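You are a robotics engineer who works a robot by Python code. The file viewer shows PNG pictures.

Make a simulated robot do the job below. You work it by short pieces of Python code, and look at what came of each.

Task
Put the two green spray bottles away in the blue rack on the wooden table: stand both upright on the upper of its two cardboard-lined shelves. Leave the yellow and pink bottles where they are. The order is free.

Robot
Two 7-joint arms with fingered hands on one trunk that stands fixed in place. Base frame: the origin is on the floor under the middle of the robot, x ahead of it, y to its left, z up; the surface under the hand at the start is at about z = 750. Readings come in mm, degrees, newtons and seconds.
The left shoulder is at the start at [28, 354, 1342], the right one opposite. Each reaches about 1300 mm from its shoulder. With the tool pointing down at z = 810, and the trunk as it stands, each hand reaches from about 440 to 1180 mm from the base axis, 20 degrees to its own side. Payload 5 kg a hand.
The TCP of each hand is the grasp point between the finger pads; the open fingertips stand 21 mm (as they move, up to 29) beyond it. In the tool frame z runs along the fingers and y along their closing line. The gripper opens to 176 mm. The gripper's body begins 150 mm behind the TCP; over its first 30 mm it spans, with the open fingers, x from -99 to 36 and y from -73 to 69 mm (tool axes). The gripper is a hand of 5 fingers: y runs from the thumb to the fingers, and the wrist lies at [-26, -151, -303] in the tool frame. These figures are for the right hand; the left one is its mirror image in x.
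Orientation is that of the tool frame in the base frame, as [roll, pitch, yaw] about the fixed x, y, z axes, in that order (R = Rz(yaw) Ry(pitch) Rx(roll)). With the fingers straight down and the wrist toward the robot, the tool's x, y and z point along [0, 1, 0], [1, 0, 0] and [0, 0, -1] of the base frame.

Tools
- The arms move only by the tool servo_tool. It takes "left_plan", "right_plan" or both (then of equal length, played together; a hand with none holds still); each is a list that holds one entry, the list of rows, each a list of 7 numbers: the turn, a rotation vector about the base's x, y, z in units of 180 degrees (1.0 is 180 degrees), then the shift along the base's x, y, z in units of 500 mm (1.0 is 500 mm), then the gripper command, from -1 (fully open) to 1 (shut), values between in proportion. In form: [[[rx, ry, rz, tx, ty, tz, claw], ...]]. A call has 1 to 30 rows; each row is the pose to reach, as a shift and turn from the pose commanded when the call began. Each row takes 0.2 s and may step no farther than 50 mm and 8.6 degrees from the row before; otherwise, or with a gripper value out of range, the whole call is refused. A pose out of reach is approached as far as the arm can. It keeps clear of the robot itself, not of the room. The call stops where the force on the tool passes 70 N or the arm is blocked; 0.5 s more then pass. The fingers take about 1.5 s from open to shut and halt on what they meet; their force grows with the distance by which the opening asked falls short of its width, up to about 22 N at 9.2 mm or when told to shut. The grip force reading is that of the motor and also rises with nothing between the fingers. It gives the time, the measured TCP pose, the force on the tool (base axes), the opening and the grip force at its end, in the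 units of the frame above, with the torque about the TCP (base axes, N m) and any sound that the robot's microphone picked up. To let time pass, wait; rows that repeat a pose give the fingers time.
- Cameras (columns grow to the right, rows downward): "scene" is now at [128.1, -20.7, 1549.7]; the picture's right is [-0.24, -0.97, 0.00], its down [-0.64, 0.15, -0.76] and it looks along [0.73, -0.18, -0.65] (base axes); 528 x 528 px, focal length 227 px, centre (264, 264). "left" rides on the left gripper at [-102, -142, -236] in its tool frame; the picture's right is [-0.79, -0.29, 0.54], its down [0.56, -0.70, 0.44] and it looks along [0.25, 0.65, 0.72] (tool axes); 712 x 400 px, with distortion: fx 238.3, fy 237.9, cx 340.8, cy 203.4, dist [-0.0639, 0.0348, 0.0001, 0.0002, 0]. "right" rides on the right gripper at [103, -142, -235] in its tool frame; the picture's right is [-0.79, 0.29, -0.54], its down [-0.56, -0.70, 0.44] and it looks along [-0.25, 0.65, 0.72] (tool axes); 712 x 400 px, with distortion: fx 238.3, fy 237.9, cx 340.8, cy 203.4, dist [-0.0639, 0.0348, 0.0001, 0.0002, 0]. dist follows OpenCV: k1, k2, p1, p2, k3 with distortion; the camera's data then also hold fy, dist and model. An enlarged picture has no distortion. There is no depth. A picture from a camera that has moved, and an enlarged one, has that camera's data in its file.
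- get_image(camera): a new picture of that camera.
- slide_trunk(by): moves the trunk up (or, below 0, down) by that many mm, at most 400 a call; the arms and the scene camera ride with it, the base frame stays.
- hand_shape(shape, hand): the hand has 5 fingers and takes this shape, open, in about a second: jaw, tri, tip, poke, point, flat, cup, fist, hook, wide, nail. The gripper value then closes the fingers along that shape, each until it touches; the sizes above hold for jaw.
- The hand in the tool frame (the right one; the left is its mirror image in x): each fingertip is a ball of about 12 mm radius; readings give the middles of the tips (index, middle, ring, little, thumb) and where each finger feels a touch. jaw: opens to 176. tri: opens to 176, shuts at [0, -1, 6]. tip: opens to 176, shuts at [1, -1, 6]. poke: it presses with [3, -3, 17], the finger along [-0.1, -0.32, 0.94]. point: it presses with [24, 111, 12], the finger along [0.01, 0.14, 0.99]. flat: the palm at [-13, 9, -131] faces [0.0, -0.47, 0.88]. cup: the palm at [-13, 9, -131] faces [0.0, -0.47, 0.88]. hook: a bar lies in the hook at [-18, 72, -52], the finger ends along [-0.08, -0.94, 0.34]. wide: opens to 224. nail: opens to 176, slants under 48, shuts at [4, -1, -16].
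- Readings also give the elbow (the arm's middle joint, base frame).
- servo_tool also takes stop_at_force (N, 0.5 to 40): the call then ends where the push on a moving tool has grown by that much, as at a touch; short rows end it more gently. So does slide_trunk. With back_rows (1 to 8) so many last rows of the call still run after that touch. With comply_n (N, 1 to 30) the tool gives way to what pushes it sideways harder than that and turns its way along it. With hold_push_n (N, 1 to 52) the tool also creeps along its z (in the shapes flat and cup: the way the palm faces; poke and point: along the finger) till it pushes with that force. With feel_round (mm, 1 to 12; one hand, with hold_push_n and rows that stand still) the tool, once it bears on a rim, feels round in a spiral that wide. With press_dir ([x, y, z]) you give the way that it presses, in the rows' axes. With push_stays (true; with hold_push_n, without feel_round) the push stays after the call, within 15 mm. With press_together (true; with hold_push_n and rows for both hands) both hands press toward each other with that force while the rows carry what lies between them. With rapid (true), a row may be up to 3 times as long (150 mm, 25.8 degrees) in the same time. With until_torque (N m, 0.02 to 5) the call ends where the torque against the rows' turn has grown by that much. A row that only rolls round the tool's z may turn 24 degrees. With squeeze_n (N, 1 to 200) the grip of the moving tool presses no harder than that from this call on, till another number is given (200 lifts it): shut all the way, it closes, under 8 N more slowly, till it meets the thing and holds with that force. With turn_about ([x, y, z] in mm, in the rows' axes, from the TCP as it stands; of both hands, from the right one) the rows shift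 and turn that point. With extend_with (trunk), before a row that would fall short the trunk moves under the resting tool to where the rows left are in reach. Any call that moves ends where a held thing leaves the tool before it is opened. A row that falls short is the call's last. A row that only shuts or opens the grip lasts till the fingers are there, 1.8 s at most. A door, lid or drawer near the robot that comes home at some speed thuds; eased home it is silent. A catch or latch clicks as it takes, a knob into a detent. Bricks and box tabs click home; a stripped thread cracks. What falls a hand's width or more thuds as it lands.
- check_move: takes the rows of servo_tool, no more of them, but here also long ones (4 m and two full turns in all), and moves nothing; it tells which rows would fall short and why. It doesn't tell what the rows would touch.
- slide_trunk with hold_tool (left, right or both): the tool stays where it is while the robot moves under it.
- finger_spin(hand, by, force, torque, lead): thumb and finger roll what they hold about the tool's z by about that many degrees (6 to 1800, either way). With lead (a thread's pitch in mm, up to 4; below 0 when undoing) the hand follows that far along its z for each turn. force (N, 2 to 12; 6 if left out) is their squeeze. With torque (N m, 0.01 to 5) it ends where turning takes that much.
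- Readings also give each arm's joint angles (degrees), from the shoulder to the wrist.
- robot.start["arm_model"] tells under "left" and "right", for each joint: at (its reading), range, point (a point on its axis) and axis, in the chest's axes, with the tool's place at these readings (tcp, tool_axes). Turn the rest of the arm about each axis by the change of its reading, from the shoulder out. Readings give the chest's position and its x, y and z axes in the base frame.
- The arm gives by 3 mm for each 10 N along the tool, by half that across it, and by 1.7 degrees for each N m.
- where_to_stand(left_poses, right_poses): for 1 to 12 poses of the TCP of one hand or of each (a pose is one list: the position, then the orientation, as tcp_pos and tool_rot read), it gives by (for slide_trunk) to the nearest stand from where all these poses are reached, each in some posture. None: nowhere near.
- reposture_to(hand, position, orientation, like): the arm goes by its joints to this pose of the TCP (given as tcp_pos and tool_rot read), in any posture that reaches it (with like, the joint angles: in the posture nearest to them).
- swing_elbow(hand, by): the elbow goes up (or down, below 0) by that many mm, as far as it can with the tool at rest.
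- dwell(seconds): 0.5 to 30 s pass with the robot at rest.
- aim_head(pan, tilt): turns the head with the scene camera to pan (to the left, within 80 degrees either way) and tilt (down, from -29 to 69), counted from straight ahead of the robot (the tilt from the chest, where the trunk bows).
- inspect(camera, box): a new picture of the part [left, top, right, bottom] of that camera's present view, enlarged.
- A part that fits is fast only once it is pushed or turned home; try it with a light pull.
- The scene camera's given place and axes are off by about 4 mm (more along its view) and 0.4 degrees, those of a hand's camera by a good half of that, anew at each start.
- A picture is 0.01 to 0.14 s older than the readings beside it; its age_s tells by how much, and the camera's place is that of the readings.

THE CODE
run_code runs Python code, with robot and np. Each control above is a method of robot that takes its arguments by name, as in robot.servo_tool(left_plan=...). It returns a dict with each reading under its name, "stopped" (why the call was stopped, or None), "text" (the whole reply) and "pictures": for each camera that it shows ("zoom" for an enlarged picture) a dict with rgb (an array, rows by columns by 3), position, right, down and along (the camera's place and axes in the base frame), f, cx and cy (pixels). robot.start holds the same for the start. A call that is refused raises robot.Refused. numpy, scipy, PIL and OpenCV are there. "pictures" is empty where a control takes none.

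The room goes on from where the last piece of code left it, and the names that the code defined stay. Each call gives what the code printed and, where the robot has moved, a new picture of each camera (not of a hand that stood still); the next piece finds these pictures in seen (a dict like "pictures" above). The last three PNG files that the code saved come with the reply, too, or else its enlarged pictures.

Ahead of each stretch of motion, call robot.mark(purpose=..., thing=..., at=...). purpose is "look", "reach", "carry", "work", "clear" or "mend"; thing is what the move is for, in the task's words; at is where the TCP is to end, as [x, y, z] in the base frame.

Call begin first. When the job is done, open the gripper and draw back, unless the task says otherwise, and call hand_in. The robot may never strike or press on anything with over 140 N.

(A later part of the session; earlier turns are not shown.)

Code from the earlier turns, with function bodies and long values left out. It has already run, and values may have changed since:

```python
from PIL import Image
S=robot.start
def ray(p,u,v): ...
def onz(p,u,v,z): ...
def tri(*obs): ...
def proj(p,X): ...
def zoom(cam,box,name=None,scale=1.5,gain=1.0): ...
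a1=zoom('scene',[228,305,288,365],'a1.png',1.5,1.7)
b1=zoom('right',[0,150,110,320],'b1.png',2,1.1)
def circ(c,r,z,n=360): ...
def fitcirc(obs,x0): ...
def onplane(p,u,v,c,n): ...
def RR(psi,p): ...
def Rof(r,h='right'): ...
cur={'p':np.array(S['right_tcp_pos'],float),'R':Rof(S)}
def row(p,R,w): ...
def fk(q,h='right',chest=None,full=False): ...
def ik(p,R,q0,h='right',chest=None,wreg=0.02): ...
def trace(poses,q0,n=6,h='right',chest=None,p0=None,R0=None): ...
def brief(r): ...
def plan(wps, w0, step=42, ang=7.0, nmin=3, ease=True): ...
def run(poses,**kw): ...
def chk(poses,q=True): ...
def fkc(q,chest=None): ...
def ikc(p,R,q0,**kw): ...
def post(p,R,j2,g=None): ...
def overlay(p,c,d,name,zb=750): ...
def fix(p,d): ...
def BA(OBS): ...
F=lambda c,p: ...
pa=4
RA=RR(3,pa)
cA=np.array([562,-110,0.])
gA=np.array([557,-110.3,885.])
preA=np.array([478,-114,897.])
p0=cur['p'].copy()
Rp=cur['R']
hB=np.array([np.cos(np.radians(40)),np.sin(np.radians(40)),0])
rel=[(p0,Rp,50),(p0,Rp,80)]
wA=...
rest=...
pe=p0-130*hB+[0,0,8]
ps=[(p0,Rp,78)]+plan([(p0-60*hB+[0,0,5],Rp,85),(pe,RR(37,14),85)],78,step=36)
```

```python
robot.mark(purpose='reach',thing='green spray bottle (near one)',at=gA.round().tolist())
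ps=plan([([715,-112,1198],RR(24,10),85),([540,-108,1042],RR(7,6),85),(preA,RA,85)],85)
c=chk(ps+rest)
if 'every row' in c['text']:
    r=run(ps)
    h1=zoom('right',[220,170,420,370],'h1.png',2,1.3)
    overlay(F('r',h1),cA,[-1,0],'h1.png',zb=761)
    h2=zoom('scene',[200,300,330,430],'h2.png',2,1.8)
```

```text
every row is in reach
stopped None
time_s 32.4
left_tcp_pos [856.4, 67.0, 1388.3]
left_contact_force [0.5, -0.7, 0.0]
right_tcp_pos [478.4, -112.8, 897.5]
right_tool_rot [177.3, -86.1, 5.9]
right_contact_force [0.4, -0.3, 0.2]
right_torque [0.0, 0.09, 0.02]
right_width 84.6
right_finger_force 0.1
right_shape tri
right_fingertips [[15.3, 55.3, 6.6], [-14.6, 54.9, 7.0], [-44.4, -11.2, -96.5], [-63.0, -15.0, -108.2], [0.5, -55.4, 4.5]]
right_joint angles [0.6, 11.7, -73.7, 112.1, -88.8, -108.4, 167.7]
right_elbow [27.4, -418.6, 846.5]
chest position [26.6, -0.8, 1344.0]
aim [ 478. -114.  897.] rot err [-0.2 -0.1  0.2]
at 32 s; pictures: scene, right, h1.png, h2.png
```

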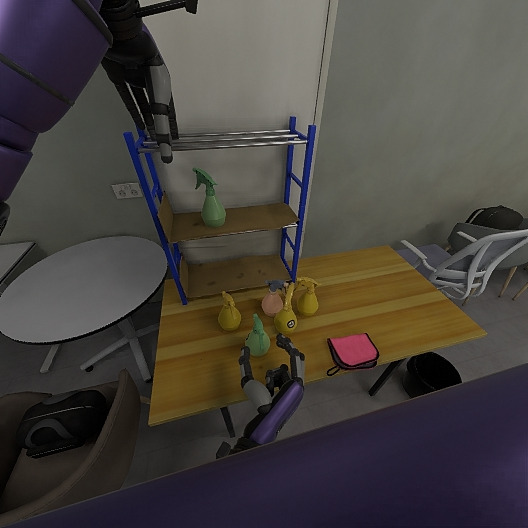

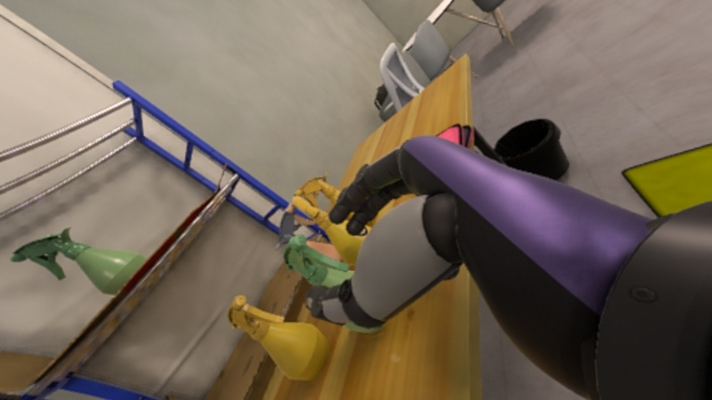

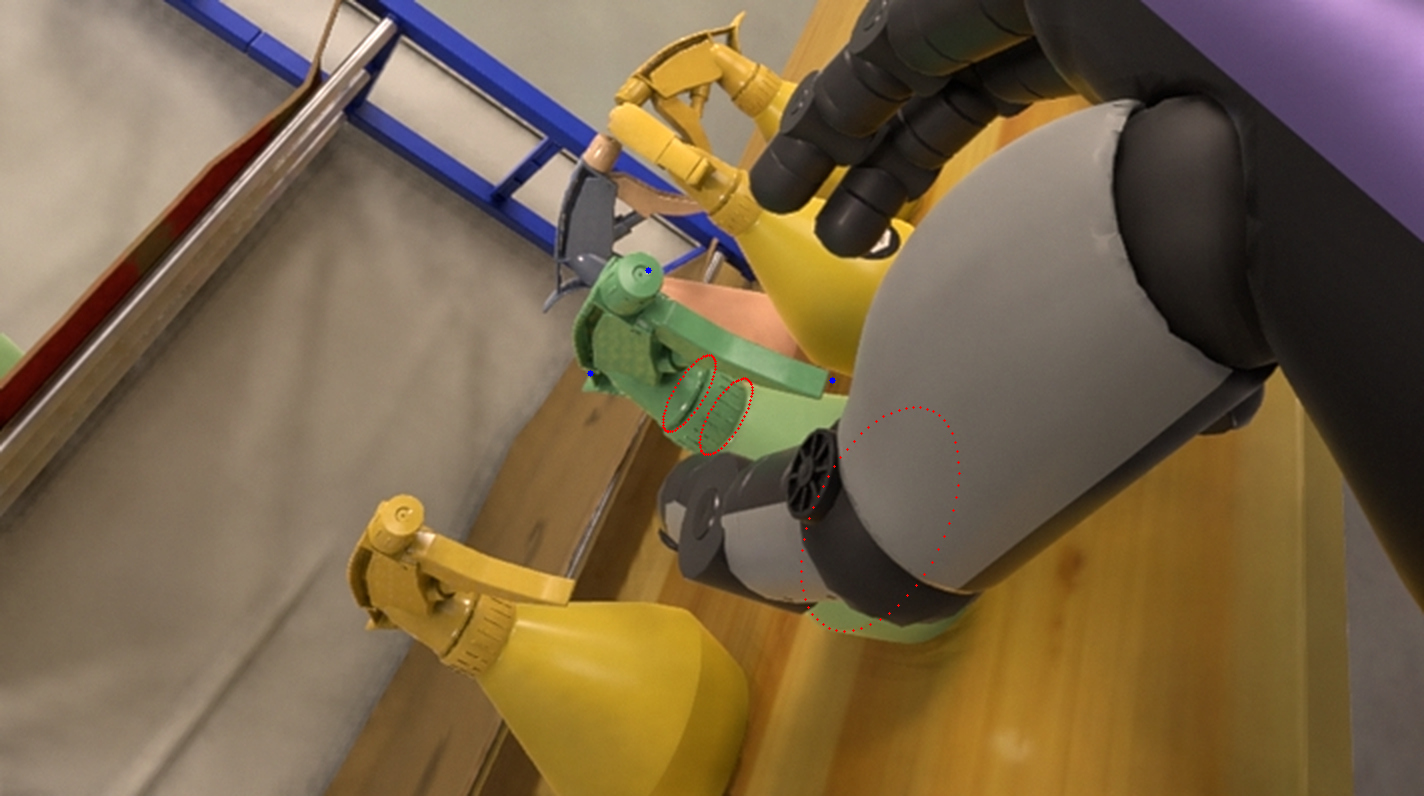

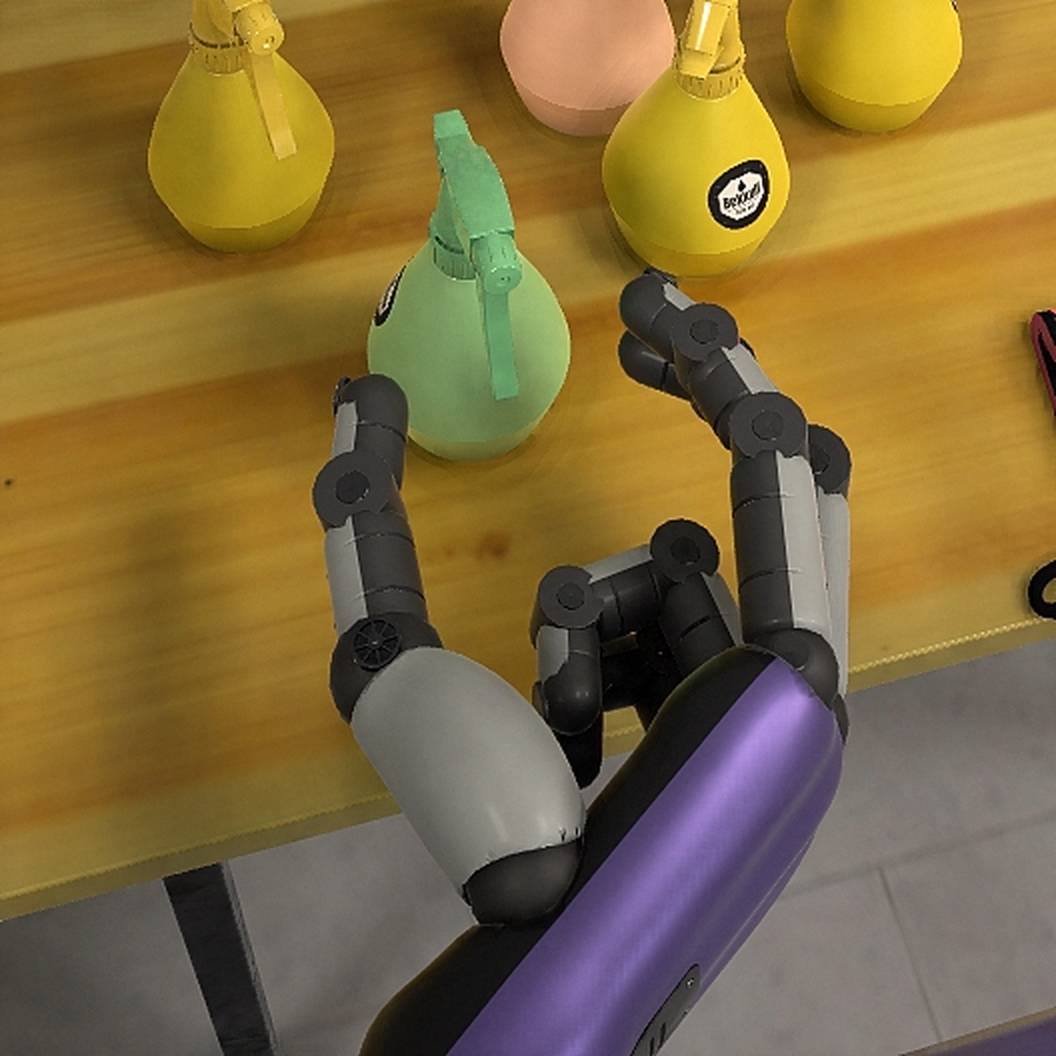

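```python
print('trig',tri((F('s',h2),508,395),(F('r',h1),824,384)),'noz',tri((F('s',h2),504,279),(F('r',h1),641,273)))
Rn=Rof(r);pn=np.array(r['right_tcp_pos'])
for uv in [(570,595),(684,548)]:
    q=onplane(F('s',h2),*uv,pn+Rn@[-32,0,0],Rn[:,0]);print(((q-pn)@Rn).round())
gA=np.array([557.5,-109.5,885.])
ps=plan([(np.array([520,-111.3,886.]),RA,75),(gA,RA,60)],85,step=25)+[(gA,RA,0)]
c=chk(ps+rest[1:])
if 'every row' in c['text']:
    robot.mark(purpose='reach',thing='green spray bottle (near one)',at=gA.round().tolist())
    r=run(ps)
    h1=zoom('right',[240,170,440,370],'h1.png',2,1.3)
    h2=zoom('scene',[210,290,310,390],'h2.png',2,1.8)
```

```text
trig (array([ 491. , -109.6,  870. ]), [1.1, 1.1]) noz (array([ 498.4, -109.8,  941.1]), [1.2, 1.2])
[-32.  -3. -67.]
[-32.  43. -63.]
every row is in reach
stopped None
time_s 35.5
left_tcp_pos [856.4, 67.1, 1388.4]
left_contact_force [0.0, 0.4, 0.3]
right_tcp_pos [556.8, -108.4, 884.5]
right_tool_rot [178.0, -85.9, 5.0]
right_contact_force [-0.3, -0.2, 1.1]
right_torque [-0.01, -0.04, -0.03]
right_width 23.0
right_finger_force 18.5
right_shape tri
right_fingertips [[16.0, 20.4, 7.6], [-15.0, 26.0, 7.0], [-43.7, -12.2, -97.1], [-64.1, -14.0, -108.5], [-0.2, -27.9, 6.3]]
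right_touch [[12.3, 11.0, 5.2], [-15.2, 16.4, 3.7], None, None, [0.5, -16.4, 2.7]]
right_joint angles [1.0, 7.8, -64.2, 107.2, -86.2, -99.3, 168.4]
right_elbow [38.4, -389.0, 844.2]
chest position [26.6, -0.8, 1343.0]
aim [ 557.5 -109.5  885. ] rot err [-0.1  0.1  0. ]
at 36 s; pictures: scene, right, h1.png, h2.png
```

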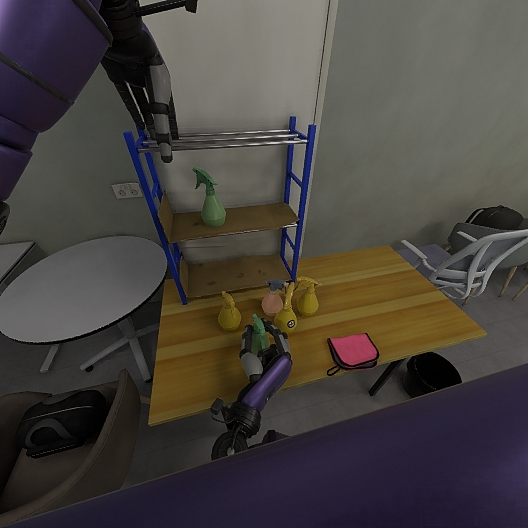

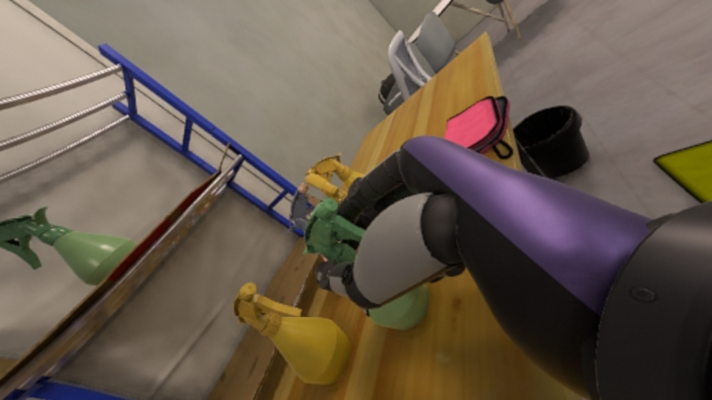

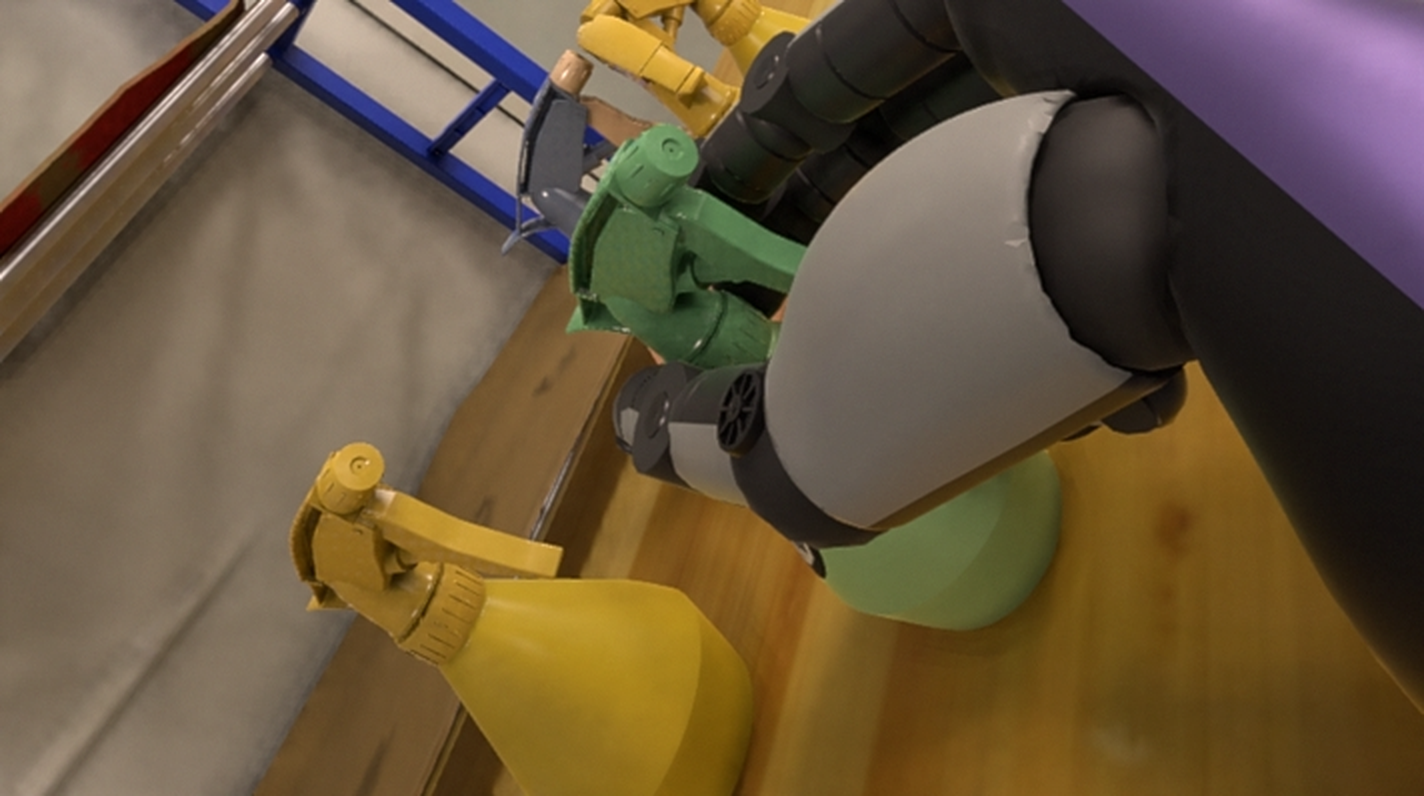

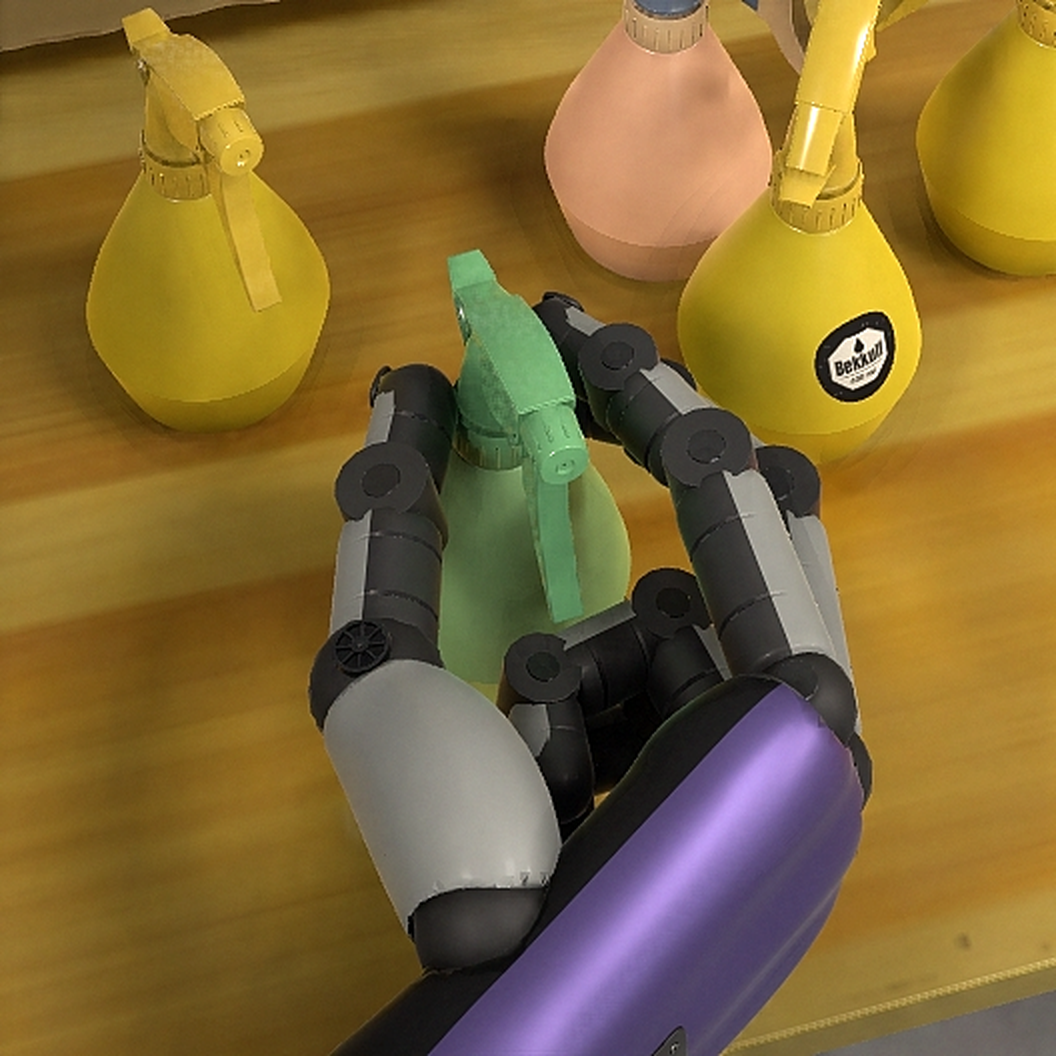

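```python
robot.mark(purpose='carry',thing='green spray bottle (near one) to the upper cardboard shelf',at=[920,-162,1230])
wA=[([559,-110,990],RA,0),([595,-110,1110],RR(7,pa),0),([680,-120,1212],RR(13,pa),0),([752,-138,1262],RR(18,pa),0),([830,-153,1265],RR(21,pa),0),([920,-162,1247],RR(22,pa),0)]
ps=[(gA+[0,0,4],RA,0)]+plan(wA,0,step=38);c=chk(ps);print(len(ps))
if 'every row' in c['text']:
    r=run(ps)
    h1=zoom('right',[240,170,440,370],'h1.png',2,1.3)
    h2=zoom('scene',[180,130,320,270],'h2.png',2,1.8)
```

```text
every row is in reach
20
stopped None
time_s 40.5
left_tcp_pos [856.2, 66.8, 1388.5]
left_contact_force [-0.2, 0.0, 0.4]
right_tcp_pos [922.2, -160.8, 1249.3]
right_tool_rot [178.4, -86.0, 23.6]
right_contact_force [0.5, 0.1, -0.5]
right_torque [0.01, 0.01, 0.01]
right_width 23.0
right_finger_force 21.5
right_shape tri
right_fingertips [[16.0, 20.4, 7.6], [-15.0, 26.0, 7.0], [-44.4, -8.0, -113.5], [-64.5, -8.8, -123.1], [-0.4, -25.3, 5.1]]
right_touch [[13.4, 11.9, 3.7], [-15.9, 17.1, 3.8], None, None, [-0.3, -15.4, 2.6]]
right_joint angles [39.8, 12.2, -39.1, 113.7, -34.5, -79.4, 135.5]
right_elbow [353.4, -436.8, 972.8]
chest position [26.8, -0.9, 1343.7]
aim [ 920. -162. 1247.] rot err [-0.1 -0.   0. ]
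at 41 s; pictures: scene, right, h1.png, h2.png
```

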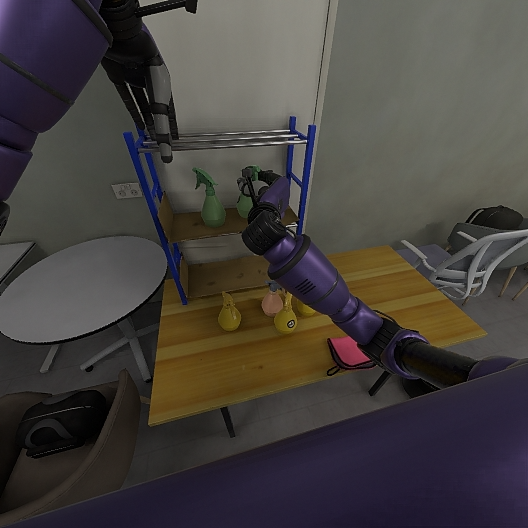

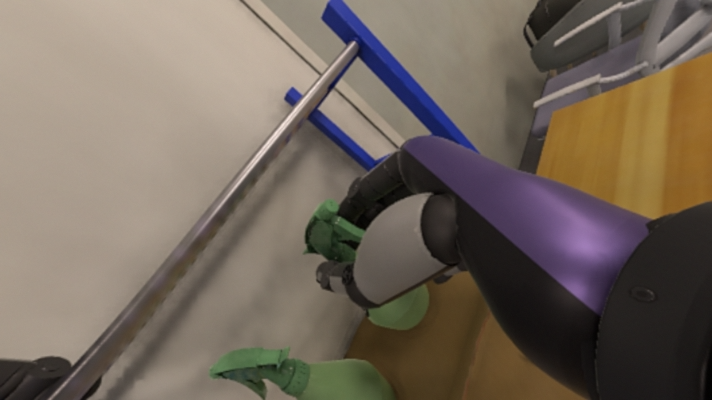

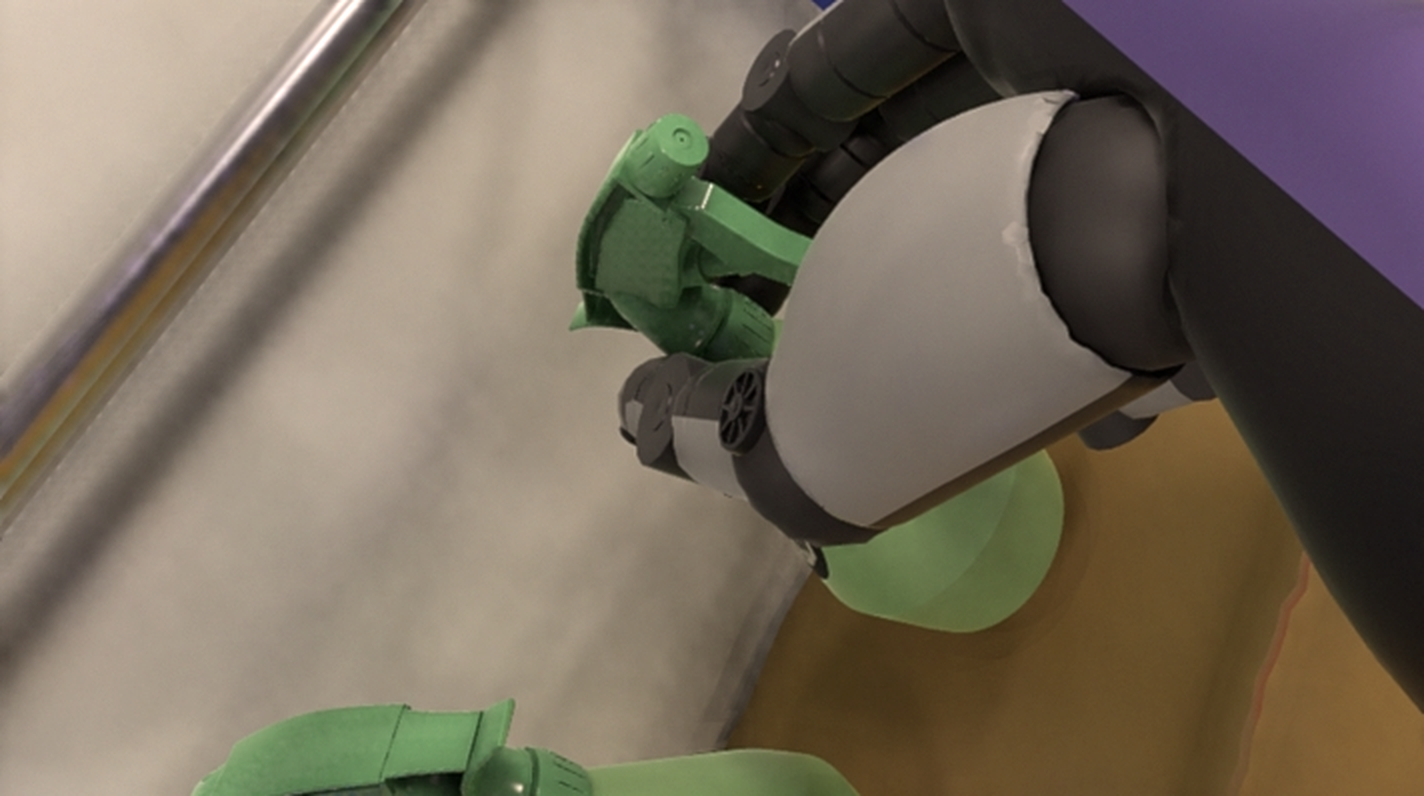

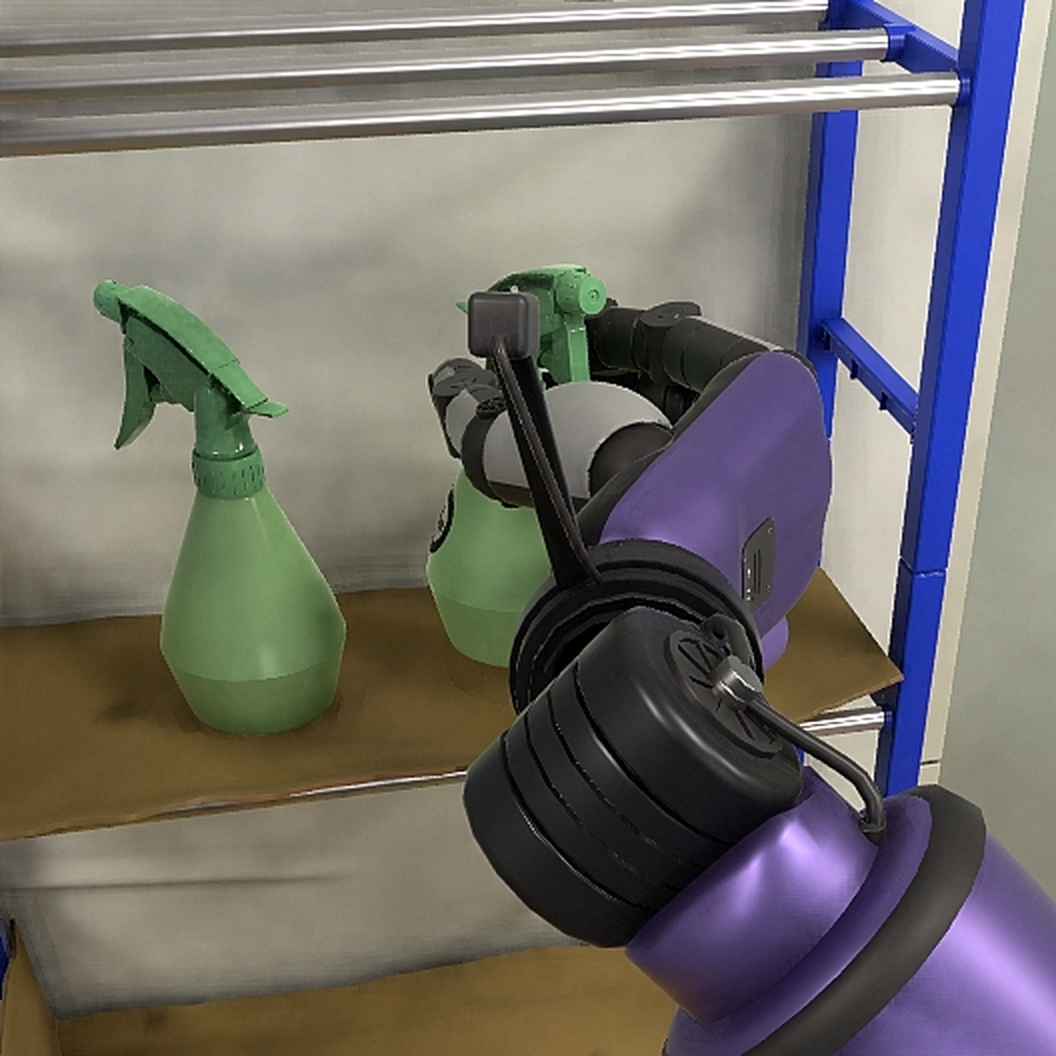

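```python
p0=cur['p'].copy();Rp=cur['R']
ps=[(p0+[0,0,-d],Rp,0) for d in (5,10,13,15.5,18,20.5,23,25.5,28)]
r=run(ps,stop_at_force=3.0)
h1=zoom('right',[240,170,440,370],'h1.png',2,1.3)
```

```text
stopped stopped in row 7 (right hand): the force on the tool changed by as much as was asked; the commanded pose now lies on the row's line, as far along as the tool got
time_s 42.5
left_tcp_pos [857.0, 68.1, 1387.9]
left_contact_force [-0.4, -0.1, 0.6]
right_tcp_pos [920.2, -161.4, 1229.9]
right_tool_rot [178.4, -86.0, 23.6]
right_contact_force [0.3, -0.4, 2.1]
right_torque [0.0, 0.0, -0.02]
right_width 23.0
right_finger_force 22.0
right_shape tri
right_fingertips [[16.0, 20.4, 7.6], [-16.0, 26.7, 6.3], [-43.8, -7.0, -114.1], [-65.7, -9.0, -124.1], [0.1, -27.1, 4.0]]
right_touch [[13.6, 13.0, 3.7], [-16.6, 16.0, 4.5], None, None, [-0.1, -15.0, 2.6]]
right_joint angles [38.5, 12.7, -39.6, 113.4, -35.5, -78.4, 137.0]
right_elbow [345.1, -441.3, 960.9]
chest position [26.7, -0.8, 1343.1]
aim [ 920.2 -161.4 1229.9] rot err [0. 0. 0.]
at 42 s; pictures: scene, right, h1.png
```

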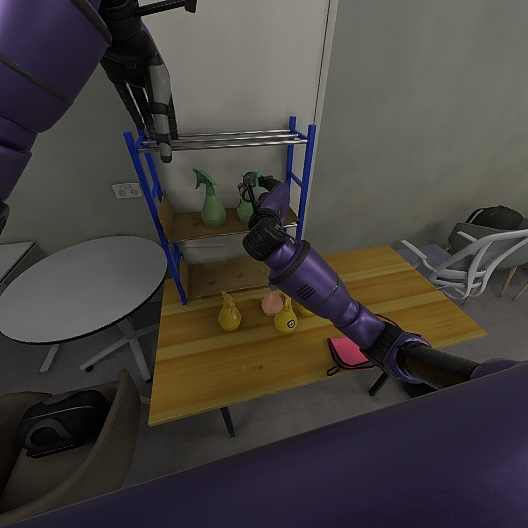

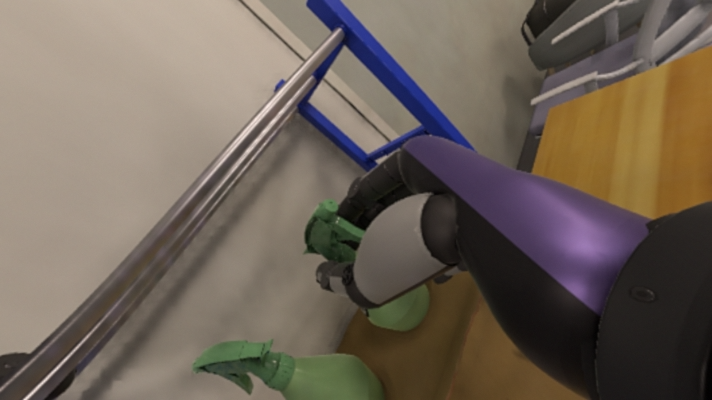

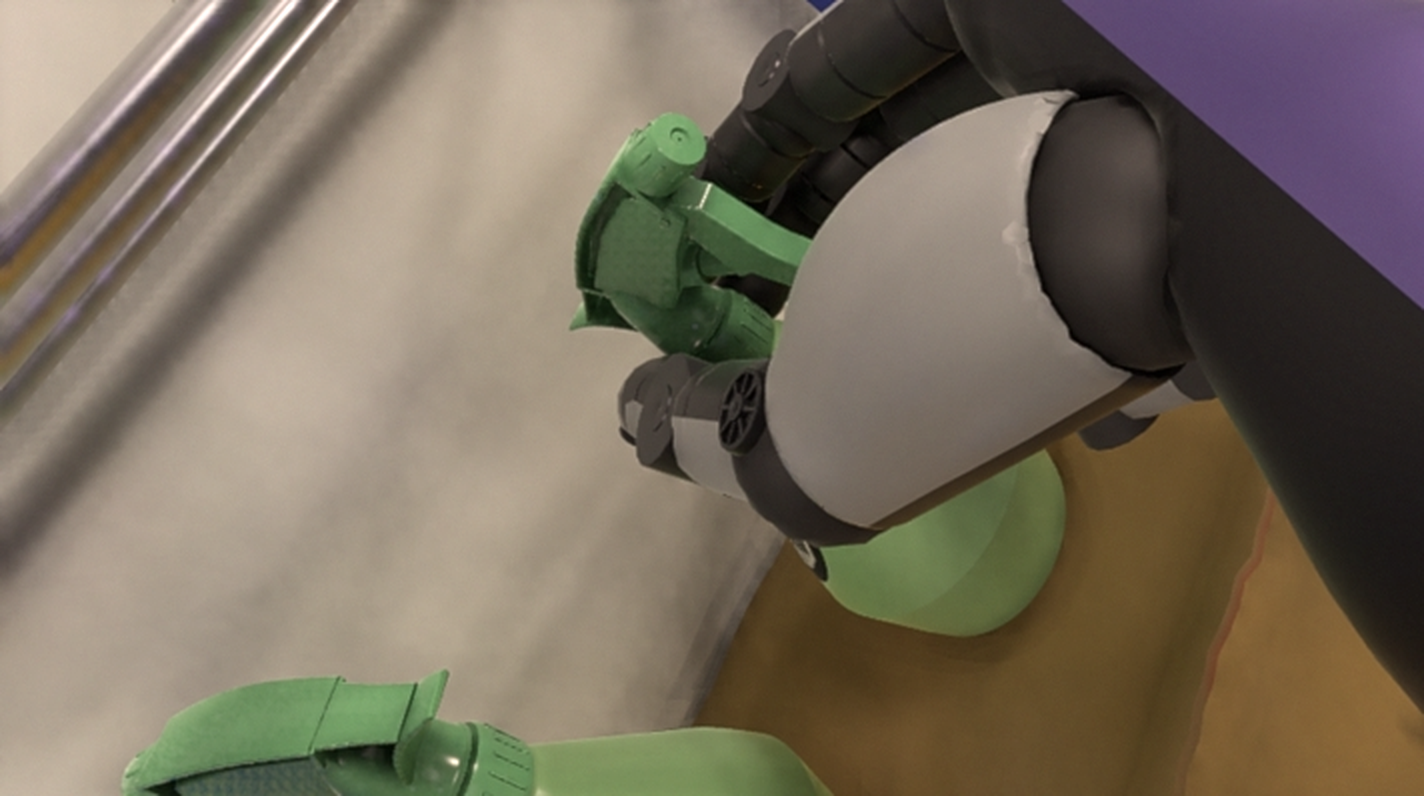

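```python
p0=cur['p'].copy();Rp=cur['R'];hA=np.array([np.cos(np.radians(22)),np.sin(np.radians(22)),0])
pe=np.array([705,-205,1205.])
ps=[(p0,Rp,78)]+plan([(p0-60*hA,Rp,85),(p0-125*hA,Rp,90),(pe,RR(22,6),176)],78,step=36)
c=chk(ps)
if 'every row' not in c['text']:
    pe=np.array([725,-195,1205.]);ps=[(p0,Rp,78)]+plan([(p0-60*hA,Rp,85),(p0-125*hA,Rp,90),(pe,RR(22,6),176)],78,step=36);c=chk(ps)
if 'every row' in c['text']:
    robot.mark(purpose='clear',thing='green spray bottle (near one)',at=pe.tolist())
    r=run(ps)
    k1=zoom('scene',[170,130,320,270],'k1.png',2,1.8)
    k2=zoom('right',[130,150,400,400],'k2.png',2,1.3)
    k3=zoom('scene',[200,260,360,380],'k3.png',1.5,1.6)
```

```text
every row is in reach
stopped None
time_s 46.3
left_tcp_pos [857.1, 68.0, 1387.4]
left_contact_force [0.2, 0.8, 0.0]
right_tcp_pos [704.4, -205.1, 1203.7]
right_tool_rot [-178.9, -84.0, 20.9]
right_contact_force [0.0, 0.9, 0.5]
right_torque [0.01, -0.02, 0.0]
right_width 170.0
right_finger_force 0.0
right_shape tri
right_fingertips [[15.1, 97.6, 6.7], [-15.4, 100.0, 7.2], [-44.3, -12.3, -96.1], [-63.8, -14.2, -108.7], [-0.1, -101.8, 3.8]]
right_joint angles [23.0, 19.7, -43.8, 141.5, -42.8, -91.7, 130.9]
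right_elbow [224.0, -499.9, 906.8]
chest position [26.7, -0.8, 1343.0]
aim [ 705. -205. 1205.] rot err [ 0.1  0.  -0. ]
at 48 s; pictures: scene, right, k1.png, k2.png, k3.png
```

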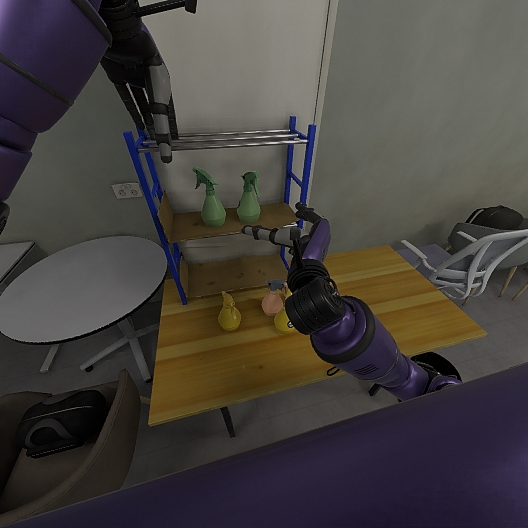

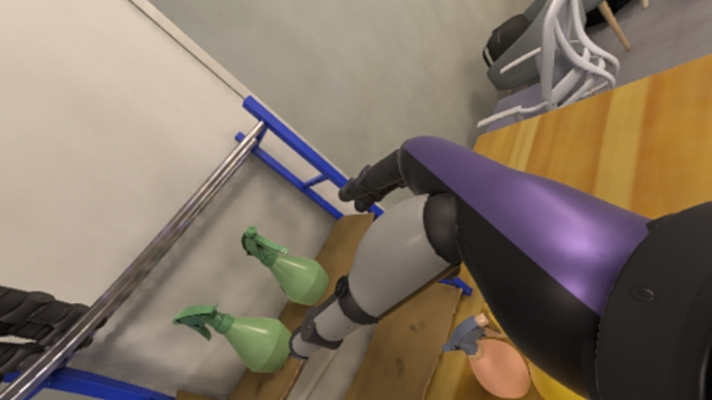

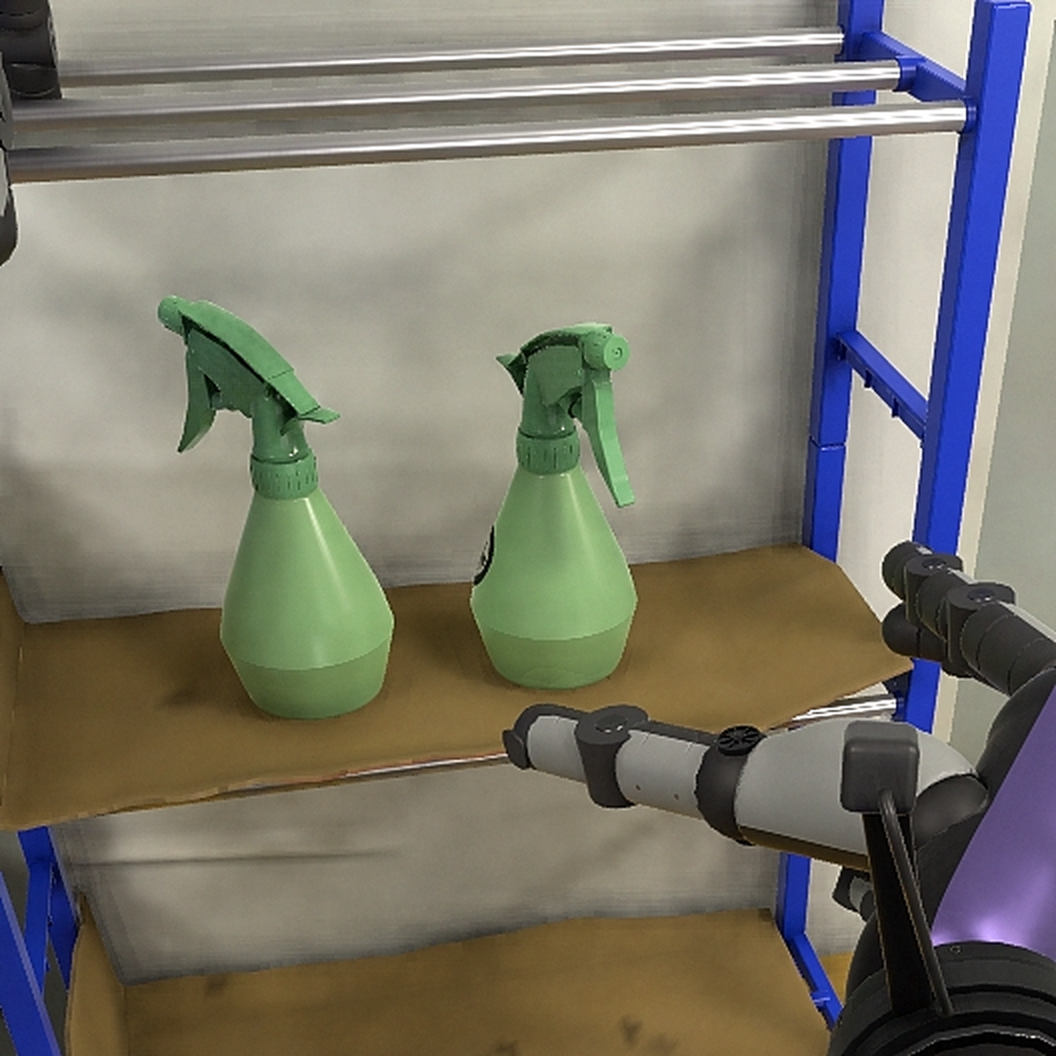

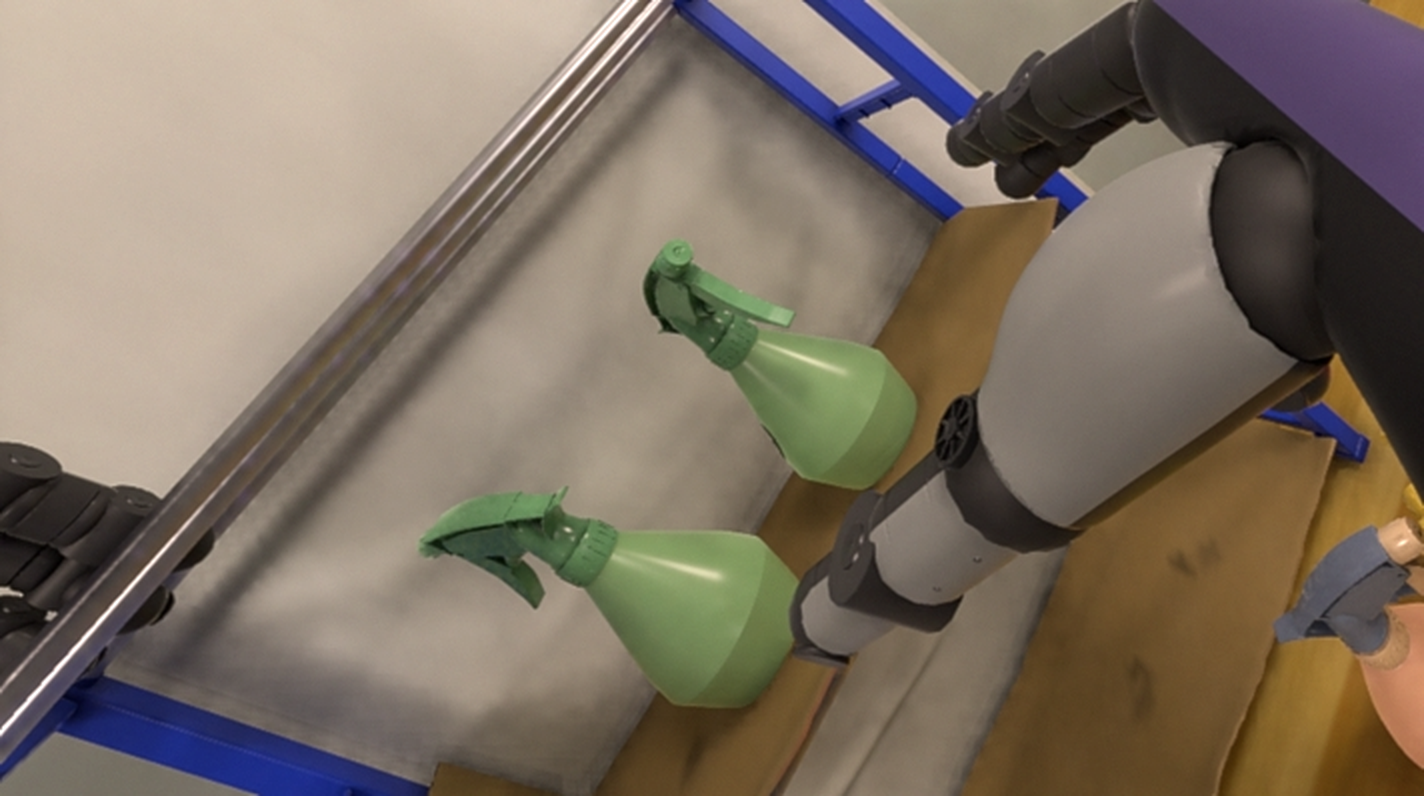

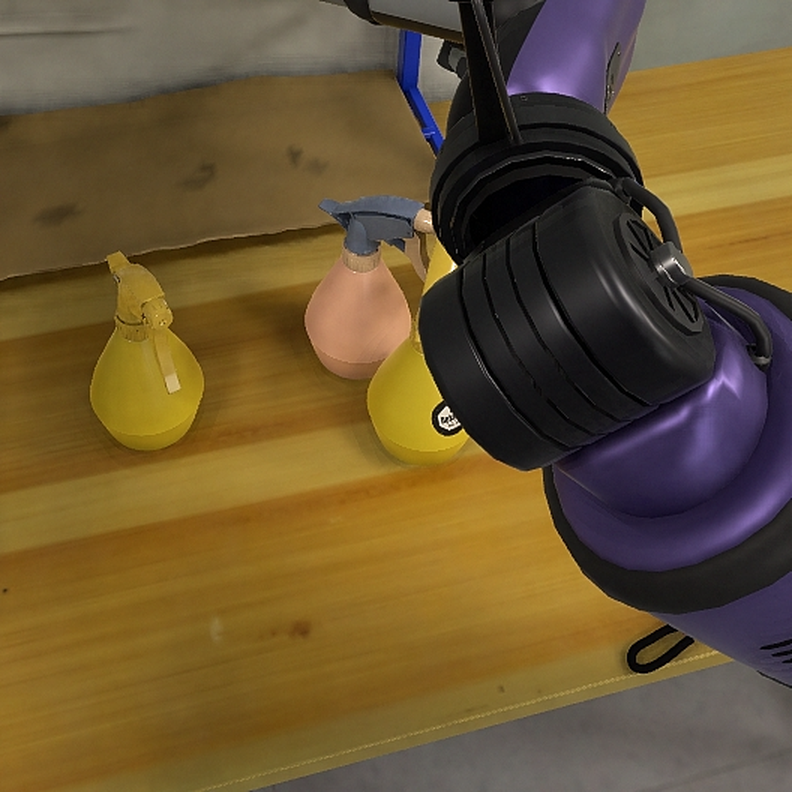

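```python
L=robot.get_image(camera='left')['pictures']['left']
Image.fromarray(np.vstack([S['pictures']['left']['rgb'][150:,330:],L['rgb'][150:,330:]])).resize((955,1250),Image.LANCZOS).save('cmp.png')
print('A collar',tri((F('s',k1),548,452),(F('r',k2),733,342)),'B collar',tri((F('s',k1),285,477),(F('r',k2),588,552)))
print('A belly',tri((F('s',k1),554,602),(F('r',k2),842,414)),'B belly',tri((F('s',k1),307,628),(F('r',k2),715,620)))
```

```text
A collar (array([ 904.1, -157.9, 1224.2]), [1.6, 1.6]) B collar (array([ 910.1,  -26.7, 1222.4]), [2.1, 2.1])
A belly (array([ 907.2, -157.2, 1138.7]), [0.5, 0.5]) B belly (array([ 909.1,  -24.9, 1138.9]), [0.6, 0.6])
at 50 s; pictures: cmp.png
```

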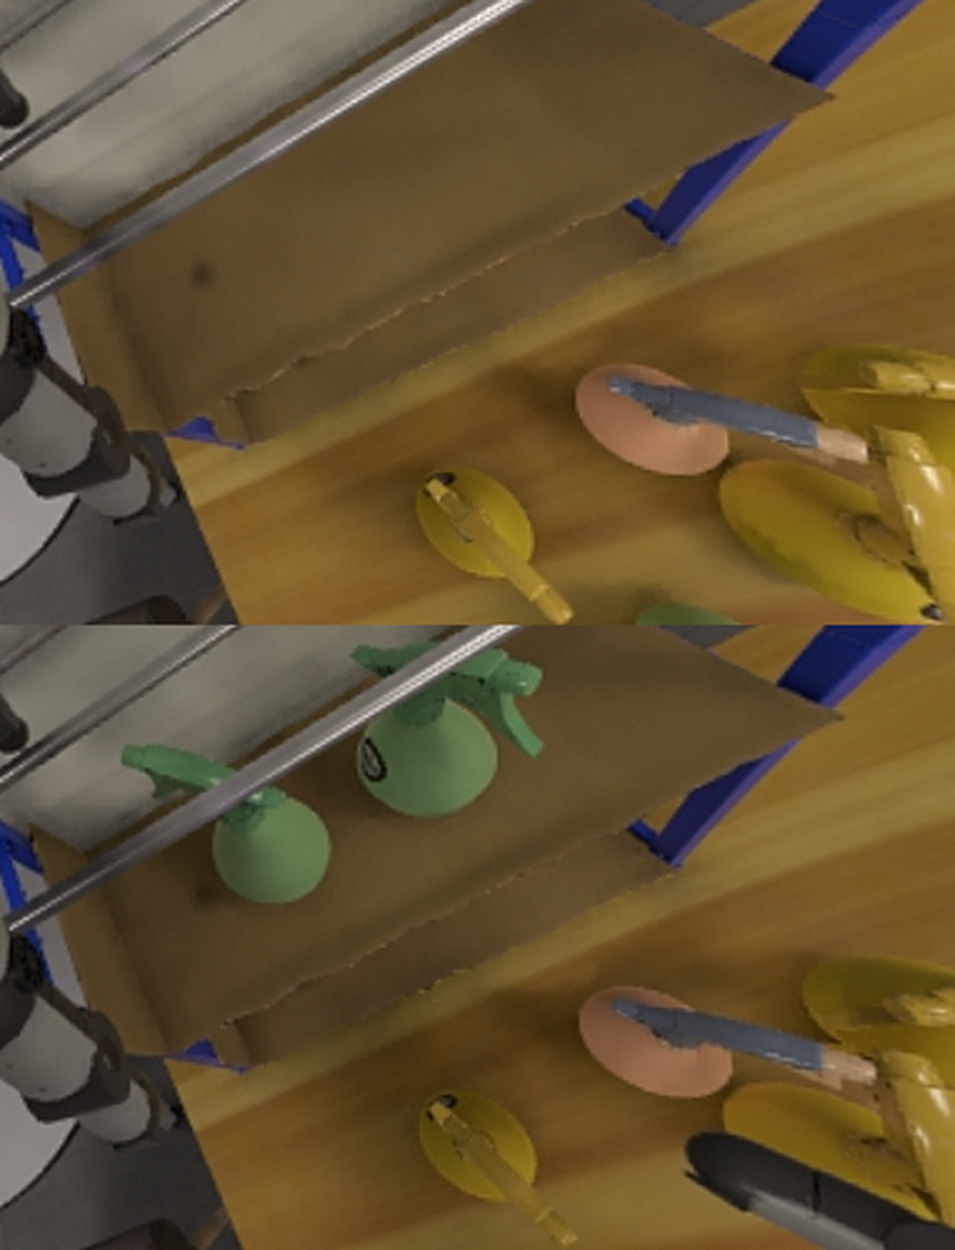

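Request:
hand_in()

```text
Handed in.
```

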